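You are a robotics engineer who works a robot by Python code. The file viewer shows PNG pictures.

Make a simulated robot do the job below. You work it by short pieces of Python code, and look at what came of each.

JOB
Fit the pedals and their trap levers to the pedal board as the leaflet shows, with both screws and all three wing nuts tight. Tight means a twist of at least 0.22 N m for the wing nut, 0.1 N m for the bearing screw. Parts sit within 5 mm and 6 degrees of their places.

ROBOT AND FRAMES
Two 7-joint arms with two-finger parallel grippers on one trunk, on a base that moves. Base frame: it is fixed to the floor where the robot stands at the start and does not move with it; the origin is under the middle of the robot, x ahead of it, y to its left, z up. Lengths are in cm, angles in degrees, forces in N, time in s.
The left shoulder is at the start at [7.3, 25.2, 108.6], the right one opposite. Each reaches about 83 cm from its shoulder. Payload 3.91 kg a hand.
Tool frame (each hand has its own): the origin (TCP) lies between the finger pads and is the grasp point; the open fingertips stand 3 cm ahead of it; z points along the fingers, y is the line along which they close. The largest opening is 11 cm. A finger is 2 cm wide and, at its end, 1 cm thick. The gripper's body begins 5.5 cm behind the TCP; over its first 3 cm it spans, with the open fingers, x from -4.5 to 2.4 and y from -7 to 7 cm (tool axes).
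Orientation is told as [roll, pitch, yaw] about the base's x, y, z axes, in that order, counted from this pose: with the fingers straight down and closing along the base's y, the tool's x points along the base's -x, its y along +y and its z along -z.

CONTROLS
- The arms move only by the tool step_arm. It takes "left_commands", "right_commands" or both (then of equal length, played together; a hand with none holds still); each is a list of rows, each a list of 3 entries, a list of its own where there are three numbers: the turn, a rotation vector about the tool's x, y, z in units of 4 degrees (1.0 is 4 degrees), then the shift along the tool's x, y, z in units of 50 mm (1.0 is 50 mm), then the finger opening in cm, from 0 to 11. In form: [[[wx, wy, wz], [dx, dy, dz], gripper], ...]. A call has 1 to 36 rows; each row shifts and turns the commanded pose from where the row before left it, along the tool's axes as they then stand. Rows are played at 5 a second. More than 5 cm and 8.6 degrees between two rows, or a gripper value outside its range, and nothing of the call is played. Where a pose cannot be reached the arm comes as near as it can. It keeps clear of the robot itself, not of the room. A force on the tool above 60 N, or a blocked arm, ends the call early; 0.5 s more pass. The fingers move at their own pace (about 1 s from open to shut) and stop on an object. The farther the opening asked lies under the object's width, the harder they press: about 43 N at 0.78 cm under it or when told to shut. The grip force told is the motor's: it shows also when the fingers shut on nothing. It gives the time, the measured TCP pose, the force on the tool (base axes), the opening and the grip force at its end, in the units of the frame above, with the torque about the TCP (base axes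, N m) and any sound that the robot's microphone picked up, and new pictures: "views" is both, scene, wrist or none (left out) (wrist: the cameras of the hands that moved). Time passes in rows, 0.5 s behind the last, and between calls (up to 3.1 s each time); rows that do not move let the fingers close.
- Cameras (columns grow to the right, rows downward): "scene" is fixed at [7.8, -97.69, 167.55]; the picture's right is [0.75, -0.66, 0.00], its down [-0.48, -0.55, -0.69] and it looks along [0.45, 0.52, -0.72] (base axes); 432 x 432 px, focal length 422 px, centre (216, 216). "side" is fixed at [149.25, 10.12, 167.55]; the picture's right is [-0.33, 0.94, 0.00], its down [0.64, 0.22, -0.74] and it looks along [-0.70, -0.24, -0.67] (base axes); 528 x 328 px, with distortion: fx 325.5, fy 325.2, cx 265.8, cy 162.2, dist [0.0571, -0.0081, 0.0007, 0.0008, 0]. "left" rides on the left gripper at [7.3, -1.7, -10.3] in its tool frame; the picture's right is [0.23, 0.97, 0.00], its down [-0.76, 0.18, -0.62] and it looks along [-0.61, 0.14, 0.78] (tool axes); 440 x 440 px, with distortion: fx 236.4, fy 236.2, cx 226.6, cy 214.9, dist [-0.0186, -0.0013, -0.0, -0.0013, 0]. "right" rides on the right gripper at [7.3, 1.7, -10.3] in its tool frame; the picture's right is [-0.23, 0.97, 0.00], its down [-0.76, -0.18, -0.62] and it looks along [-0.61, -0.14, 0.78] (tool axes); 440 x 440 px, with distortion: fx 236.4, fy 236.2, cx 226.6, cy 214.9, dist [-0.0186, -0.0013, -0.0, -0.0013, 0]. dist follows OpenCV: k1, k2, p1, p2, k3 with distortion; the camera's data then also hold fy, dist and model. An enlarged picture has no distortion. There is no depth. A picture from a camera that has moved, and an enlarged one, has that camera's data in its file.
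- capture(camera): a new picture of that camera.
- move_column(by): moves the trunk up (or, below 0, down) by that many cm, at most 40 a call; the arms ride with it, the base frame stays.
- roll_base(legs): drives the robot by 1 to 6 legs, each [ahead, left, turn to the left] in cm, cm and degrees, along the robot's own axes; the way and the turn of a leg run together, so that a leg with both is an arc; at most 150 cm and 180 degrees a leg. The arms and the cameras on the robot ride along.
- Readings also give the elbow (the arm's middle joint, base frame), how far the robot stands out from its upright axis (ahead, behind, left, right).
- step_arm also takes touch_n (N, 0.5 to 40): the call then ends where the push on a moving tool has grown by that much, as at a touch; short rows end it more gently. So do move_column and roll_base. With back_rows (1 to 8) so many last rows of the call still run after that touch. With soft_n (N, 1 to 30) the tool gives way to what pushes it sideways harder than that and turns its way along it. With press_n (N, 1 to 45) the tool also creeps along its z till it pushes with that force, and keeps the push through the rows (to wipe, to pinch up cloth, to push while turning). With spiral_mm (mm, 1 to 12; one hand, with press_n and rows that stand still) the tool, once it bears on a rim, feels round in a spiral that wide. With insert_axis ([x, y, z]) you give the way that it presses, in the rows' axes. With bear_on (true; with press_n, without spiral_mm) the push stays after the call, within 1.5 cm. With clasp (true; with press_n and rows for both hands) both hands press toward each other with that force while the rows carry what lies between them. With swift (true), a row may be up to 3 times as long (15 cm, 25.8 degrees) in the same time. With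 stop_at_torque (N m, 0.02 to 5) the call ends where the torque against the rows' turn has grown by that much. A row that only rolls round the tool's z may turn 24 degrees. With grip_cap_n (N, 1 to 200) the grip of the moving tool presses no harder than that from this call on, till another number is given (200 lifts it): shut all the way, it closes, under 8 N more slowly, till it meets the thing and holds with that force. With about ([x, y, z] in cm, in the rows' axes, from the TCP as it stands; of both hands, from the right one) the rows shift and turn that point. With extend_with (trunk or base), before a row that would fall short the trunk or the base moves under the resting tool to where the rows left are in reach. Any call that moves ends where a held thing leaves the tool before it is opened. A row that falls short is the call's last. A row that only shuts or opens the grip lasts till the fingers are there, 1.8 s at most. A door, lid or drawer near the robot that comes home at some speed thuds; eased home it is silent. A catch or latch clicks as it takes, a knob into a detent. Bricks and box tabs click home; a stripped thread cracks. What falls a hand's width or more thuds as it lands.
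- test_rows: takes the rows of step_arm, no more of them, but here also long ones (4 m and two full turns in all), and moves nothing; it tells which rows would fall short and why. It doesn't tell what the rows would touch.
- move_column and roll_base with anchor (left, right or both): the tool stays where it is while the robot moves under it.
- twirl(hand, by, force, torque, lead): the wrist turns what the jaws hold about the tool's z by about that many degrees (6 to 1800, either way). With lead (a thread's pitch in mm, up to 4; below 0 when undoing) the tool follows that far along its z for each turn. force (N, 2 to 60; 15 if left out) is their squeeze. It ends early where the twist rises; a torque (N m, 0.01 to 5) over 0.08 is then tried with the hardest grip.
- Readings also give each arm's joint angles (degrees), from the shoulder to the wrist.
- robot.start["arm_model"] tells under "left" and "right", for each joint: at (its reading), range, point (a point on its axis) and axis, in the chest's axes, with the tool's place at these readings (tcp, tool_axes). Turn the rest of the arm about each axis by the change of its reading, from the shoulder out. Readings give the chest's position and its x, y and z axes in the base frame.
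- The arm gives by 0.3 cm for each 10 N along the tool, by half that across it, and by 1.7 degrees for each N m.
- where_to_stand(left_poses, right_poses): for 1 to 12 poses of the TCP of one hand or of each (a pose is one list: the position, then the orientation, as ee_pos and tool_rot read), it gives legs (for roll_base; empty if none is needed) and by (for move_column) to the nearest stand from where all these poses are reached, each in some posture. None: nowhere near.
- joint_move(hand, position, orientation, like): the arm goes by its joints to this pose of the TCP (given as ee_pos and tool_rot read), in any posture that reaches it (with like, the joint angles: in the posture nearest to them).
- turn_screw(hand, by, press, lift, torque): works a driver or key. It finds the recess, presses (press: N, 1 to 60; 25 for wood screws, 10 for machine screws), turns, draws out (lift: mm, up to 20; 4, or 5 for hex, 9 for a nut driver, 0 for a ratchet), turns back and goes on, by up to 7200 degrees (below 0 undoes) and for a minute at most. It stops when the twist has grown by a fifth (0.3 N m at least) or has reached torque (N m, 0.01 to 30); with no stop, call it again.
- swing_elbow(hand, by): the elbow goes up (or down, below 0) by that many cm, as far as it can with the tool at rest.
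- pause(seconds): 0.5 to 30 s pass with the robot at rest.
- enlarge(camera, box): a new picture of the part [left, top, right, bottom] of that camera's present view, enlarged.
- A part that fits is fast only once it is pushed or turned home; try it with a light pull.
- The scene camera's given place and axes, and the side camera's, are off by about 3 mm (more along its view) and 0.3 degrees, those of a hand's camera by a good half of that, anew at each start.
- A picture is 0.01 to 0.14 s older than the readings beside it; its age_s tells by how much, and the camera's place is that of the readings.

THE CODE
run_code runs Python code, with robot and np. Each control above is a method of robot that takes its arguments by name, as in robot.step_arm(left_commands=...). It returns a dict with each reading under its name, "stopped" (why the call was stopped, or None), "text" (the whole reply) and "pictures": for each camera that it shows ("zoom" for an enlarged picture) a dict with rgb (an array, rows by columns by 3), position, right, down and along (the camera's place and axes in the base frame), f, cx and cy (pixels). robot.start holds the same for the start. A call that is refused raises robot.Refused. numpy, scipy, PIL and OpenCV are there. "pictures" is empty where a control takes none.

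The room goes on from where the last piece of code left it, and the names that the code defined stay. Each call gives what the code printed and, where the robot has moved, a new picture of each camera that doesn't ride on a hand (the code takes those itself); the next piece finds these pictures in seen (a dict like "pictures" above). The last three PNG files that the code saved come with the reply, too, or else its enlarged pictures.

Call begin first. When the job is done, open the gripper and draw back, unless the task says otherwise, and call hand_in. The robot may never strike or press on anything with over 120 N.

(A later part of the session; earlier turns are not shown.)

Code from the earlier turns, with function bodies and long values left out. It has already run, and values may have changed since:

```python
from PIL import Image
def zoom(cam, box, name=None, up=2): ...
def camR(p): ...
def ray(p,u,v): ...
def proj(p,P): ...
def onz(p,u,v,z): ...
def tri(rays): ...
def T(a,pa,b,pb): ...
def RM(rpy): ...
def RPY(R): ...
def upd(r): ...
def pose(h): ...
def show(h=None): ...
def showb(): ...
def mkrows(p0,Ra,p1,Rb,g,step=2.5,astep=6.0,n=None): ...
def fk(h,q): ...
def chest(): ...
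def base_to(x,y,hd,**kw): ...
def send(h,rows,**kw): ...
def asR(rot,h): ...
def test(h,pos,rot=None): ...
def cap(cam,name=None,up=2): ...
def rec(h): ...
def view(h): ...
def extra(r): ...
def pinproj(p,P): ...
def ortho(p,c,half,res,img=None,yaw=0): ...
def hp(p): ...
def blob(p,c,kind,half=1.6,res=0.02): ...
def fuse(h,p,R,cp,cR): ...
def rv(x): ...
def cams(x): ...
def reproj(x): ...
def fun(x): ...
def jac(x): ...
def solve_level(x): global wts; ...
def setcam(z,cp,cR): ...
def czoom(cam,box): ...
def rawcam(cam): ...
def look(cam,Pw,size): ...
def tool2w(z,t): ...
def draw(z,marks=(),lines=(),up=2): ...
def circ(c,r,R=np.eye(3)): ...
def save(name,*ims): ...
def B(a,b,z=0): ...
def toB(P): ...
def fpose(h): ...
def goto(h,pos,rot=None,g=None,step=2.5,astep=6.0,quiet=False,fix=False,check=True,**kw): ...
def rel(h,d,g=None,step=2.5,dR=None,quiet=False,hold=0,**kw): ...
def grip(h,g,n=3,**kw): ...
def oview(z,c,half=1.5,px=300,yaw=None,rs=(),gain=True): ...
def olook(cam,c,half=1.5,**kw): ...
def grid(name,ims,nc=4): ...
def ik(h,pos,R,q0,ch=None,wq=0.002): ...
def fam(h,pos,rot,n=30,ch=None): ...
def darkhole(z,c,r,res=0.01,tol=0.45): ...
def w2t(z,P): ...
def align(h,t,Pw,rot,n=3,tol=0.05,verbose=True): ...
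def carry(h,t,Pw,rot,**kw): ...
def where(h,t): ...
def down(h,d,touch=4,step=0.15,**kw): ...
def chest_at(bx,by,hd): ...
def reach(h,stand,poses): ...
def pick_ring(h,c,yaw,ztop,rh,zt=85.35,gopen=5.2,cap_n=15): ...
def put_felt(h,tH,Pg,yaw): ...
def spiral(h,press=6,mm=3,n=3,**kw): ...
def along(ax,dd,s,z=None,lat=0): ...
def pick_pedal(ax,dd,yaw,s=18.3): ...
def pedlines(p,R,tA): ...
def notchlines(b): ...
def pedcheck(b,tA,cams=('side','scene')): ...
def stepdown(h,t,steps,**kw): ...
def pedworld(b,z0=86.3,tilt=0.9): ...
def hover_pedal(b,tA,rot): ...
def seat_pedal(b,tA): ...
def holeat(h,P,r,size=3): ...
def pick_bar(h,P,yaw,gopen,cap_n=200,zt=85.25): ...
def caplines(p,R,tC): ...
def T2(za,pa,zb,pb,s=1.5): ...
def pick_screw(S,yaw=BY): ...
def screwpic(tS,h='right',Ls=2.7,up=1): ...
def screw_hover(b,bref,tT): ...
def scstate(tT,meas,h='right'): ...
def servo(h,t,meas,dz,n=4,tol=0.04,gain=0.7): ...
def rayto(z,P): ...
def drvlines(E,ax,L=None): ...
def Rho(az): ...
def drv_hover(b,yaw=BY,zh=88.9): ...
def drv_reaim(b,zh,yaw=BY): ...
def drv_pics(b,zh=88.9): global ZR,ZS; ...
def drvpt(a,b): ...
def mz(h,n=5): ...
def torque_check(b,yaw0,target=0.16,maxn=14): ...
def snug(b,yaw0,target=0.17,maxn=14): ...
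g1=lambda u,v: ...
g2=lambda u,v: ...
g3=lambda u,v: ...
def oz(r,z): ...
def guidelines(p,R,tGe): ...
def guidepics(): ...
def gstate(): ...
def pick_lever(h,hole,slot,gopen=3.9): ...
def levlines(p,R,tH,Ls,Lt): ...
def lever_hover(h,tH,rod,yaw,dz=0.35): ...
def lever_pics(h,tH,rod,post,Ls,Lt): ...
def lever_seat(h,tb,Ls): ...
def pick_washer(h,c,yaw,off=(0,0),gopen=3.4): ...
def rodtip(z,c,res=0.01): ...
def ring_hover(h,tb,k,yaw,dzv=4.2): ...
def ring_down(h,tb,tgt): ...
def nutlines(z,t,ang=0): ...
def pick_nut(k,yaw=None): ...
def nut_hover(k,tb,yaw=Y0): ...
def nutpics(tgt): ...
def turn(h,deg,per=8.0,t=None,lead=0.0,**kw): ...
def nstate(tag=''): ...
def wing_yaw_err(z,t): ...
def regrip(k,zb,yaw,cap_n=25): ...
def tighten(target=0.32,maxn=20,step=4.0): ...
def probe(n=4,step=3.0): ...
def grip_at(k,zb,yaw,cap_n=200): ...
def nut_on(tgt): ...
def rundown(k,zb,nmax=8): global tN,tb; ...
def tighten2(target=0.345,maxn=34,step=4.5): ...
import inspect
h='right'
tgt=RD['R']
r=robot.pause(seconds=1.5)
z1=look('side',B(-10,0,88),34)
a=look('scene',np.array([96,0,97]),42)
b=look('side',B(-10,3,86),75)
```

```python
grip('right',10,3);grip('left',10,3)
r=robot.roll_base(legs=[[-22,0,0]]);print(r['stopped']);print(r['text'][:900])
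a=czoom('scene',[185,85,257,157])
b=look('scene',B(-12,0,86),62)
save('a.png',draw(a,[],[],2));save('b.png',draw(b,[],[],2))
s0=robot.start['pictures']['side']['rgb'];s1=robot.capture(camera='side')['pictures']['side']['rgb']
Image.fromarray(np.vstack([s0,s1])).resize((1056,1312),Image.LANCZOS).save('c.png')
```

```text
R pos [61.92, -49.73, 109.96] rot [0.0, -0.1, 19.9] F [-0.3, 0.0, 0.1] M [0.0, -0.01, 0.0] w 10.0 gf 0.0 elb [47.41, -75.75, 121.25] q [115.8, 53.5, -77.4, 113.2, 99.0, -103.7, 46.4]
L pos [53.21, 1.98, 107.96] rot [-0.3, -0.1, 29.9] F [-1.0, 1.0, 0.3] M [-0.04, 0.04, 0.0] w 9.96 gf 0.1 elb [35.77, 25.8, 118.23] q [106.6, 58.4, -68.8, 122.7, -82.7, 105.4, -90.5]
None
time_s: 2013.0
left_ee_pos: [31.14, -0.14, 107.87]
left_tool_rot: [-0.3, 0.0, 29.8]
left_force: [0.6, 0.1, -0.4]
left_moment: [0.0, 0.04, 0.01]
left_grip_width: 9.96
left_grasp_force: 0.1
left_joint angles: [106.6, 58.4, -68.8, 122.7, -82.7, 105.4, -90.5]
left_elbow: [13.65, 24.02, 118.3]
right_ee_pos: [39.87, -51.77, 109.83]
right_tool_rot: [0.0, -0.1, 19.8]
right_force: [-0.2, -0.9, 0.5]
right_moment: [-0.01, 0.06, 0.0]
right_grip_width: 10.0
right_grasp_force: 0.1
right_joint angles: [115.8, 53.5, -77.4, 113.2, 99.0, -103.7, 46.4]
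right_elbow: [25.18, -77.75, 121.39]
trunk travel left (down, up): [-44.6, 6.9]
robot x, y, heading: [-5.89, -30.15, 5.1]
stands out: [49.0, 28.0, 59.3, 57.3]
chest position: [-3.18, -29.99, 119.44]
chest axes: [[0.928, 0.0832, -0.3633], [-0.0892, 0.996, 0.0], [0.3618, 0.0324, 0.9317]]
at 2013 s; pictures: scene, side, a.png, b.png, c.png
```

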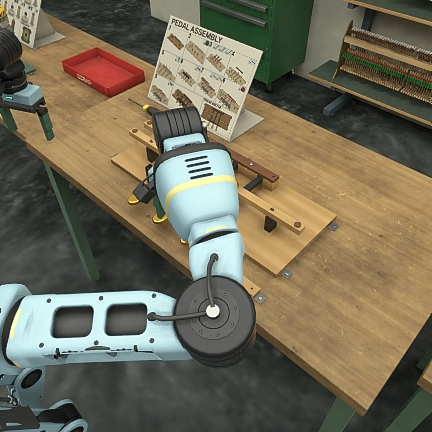

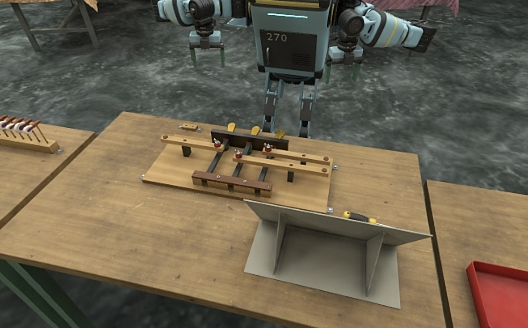

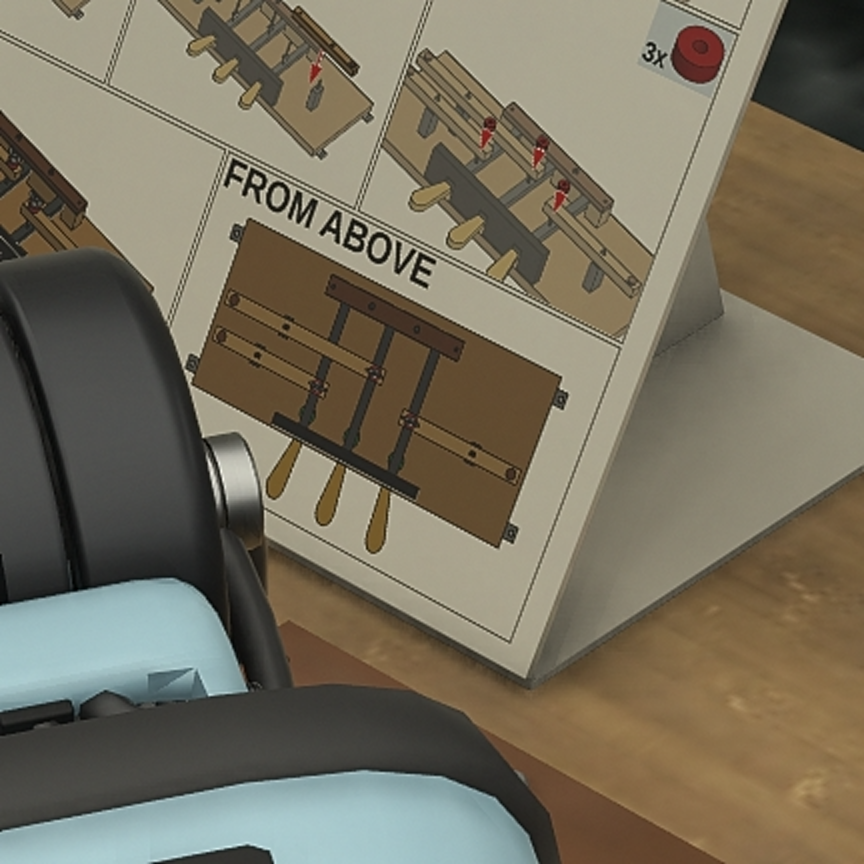

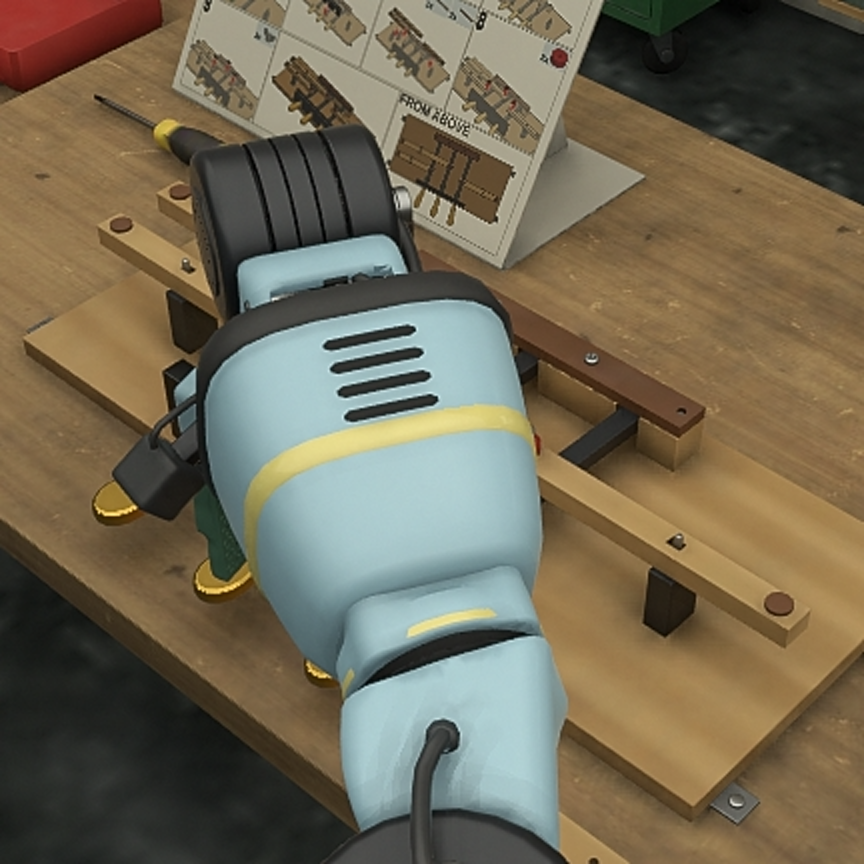

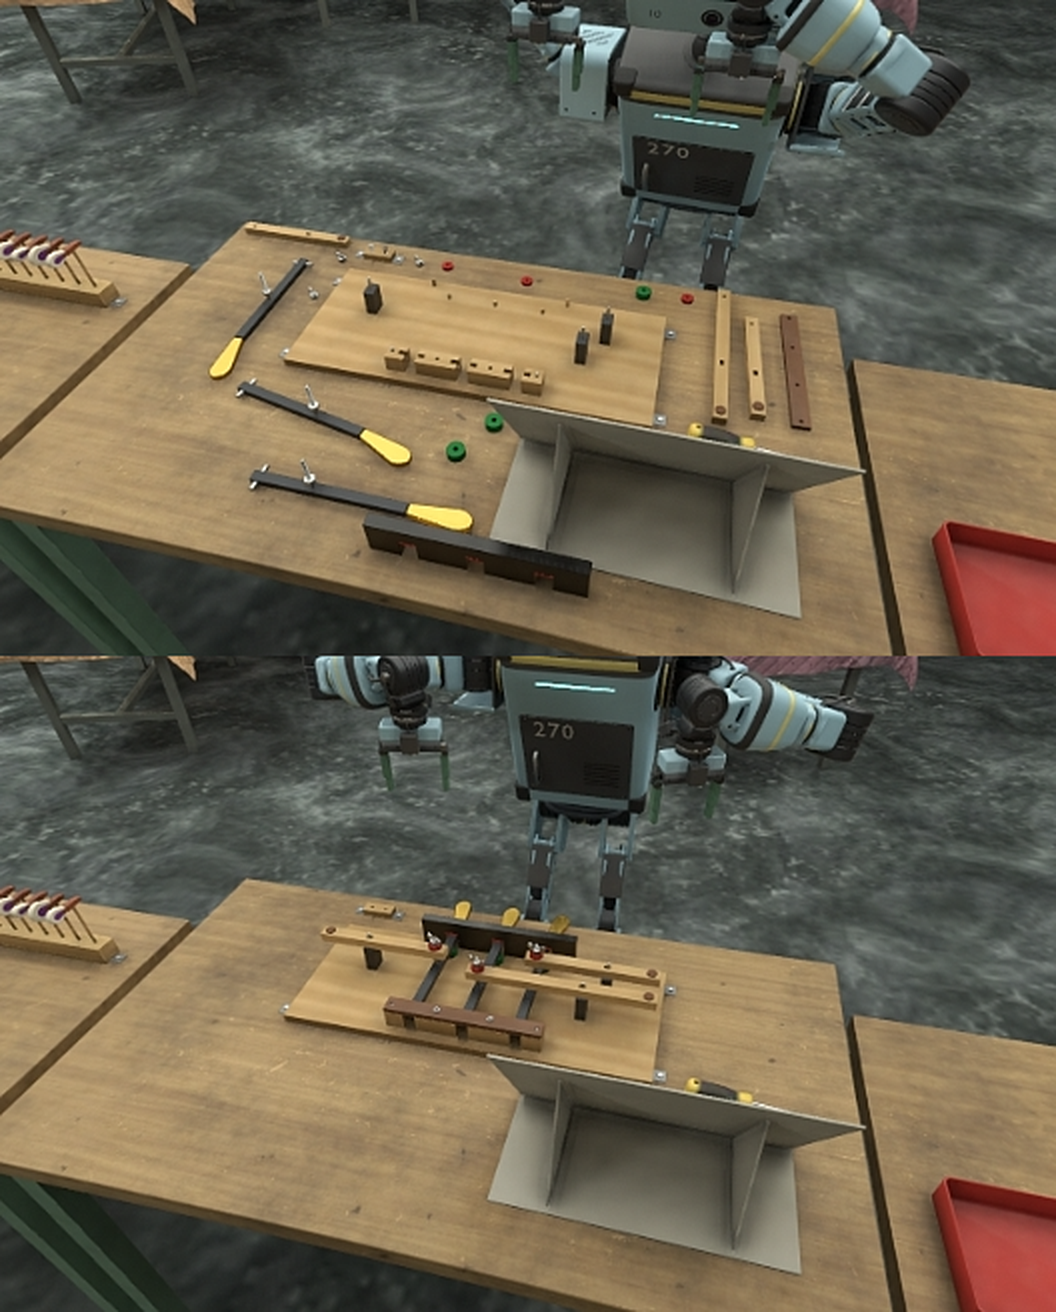

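Request:
hand_in()

```text
Handed in.
```

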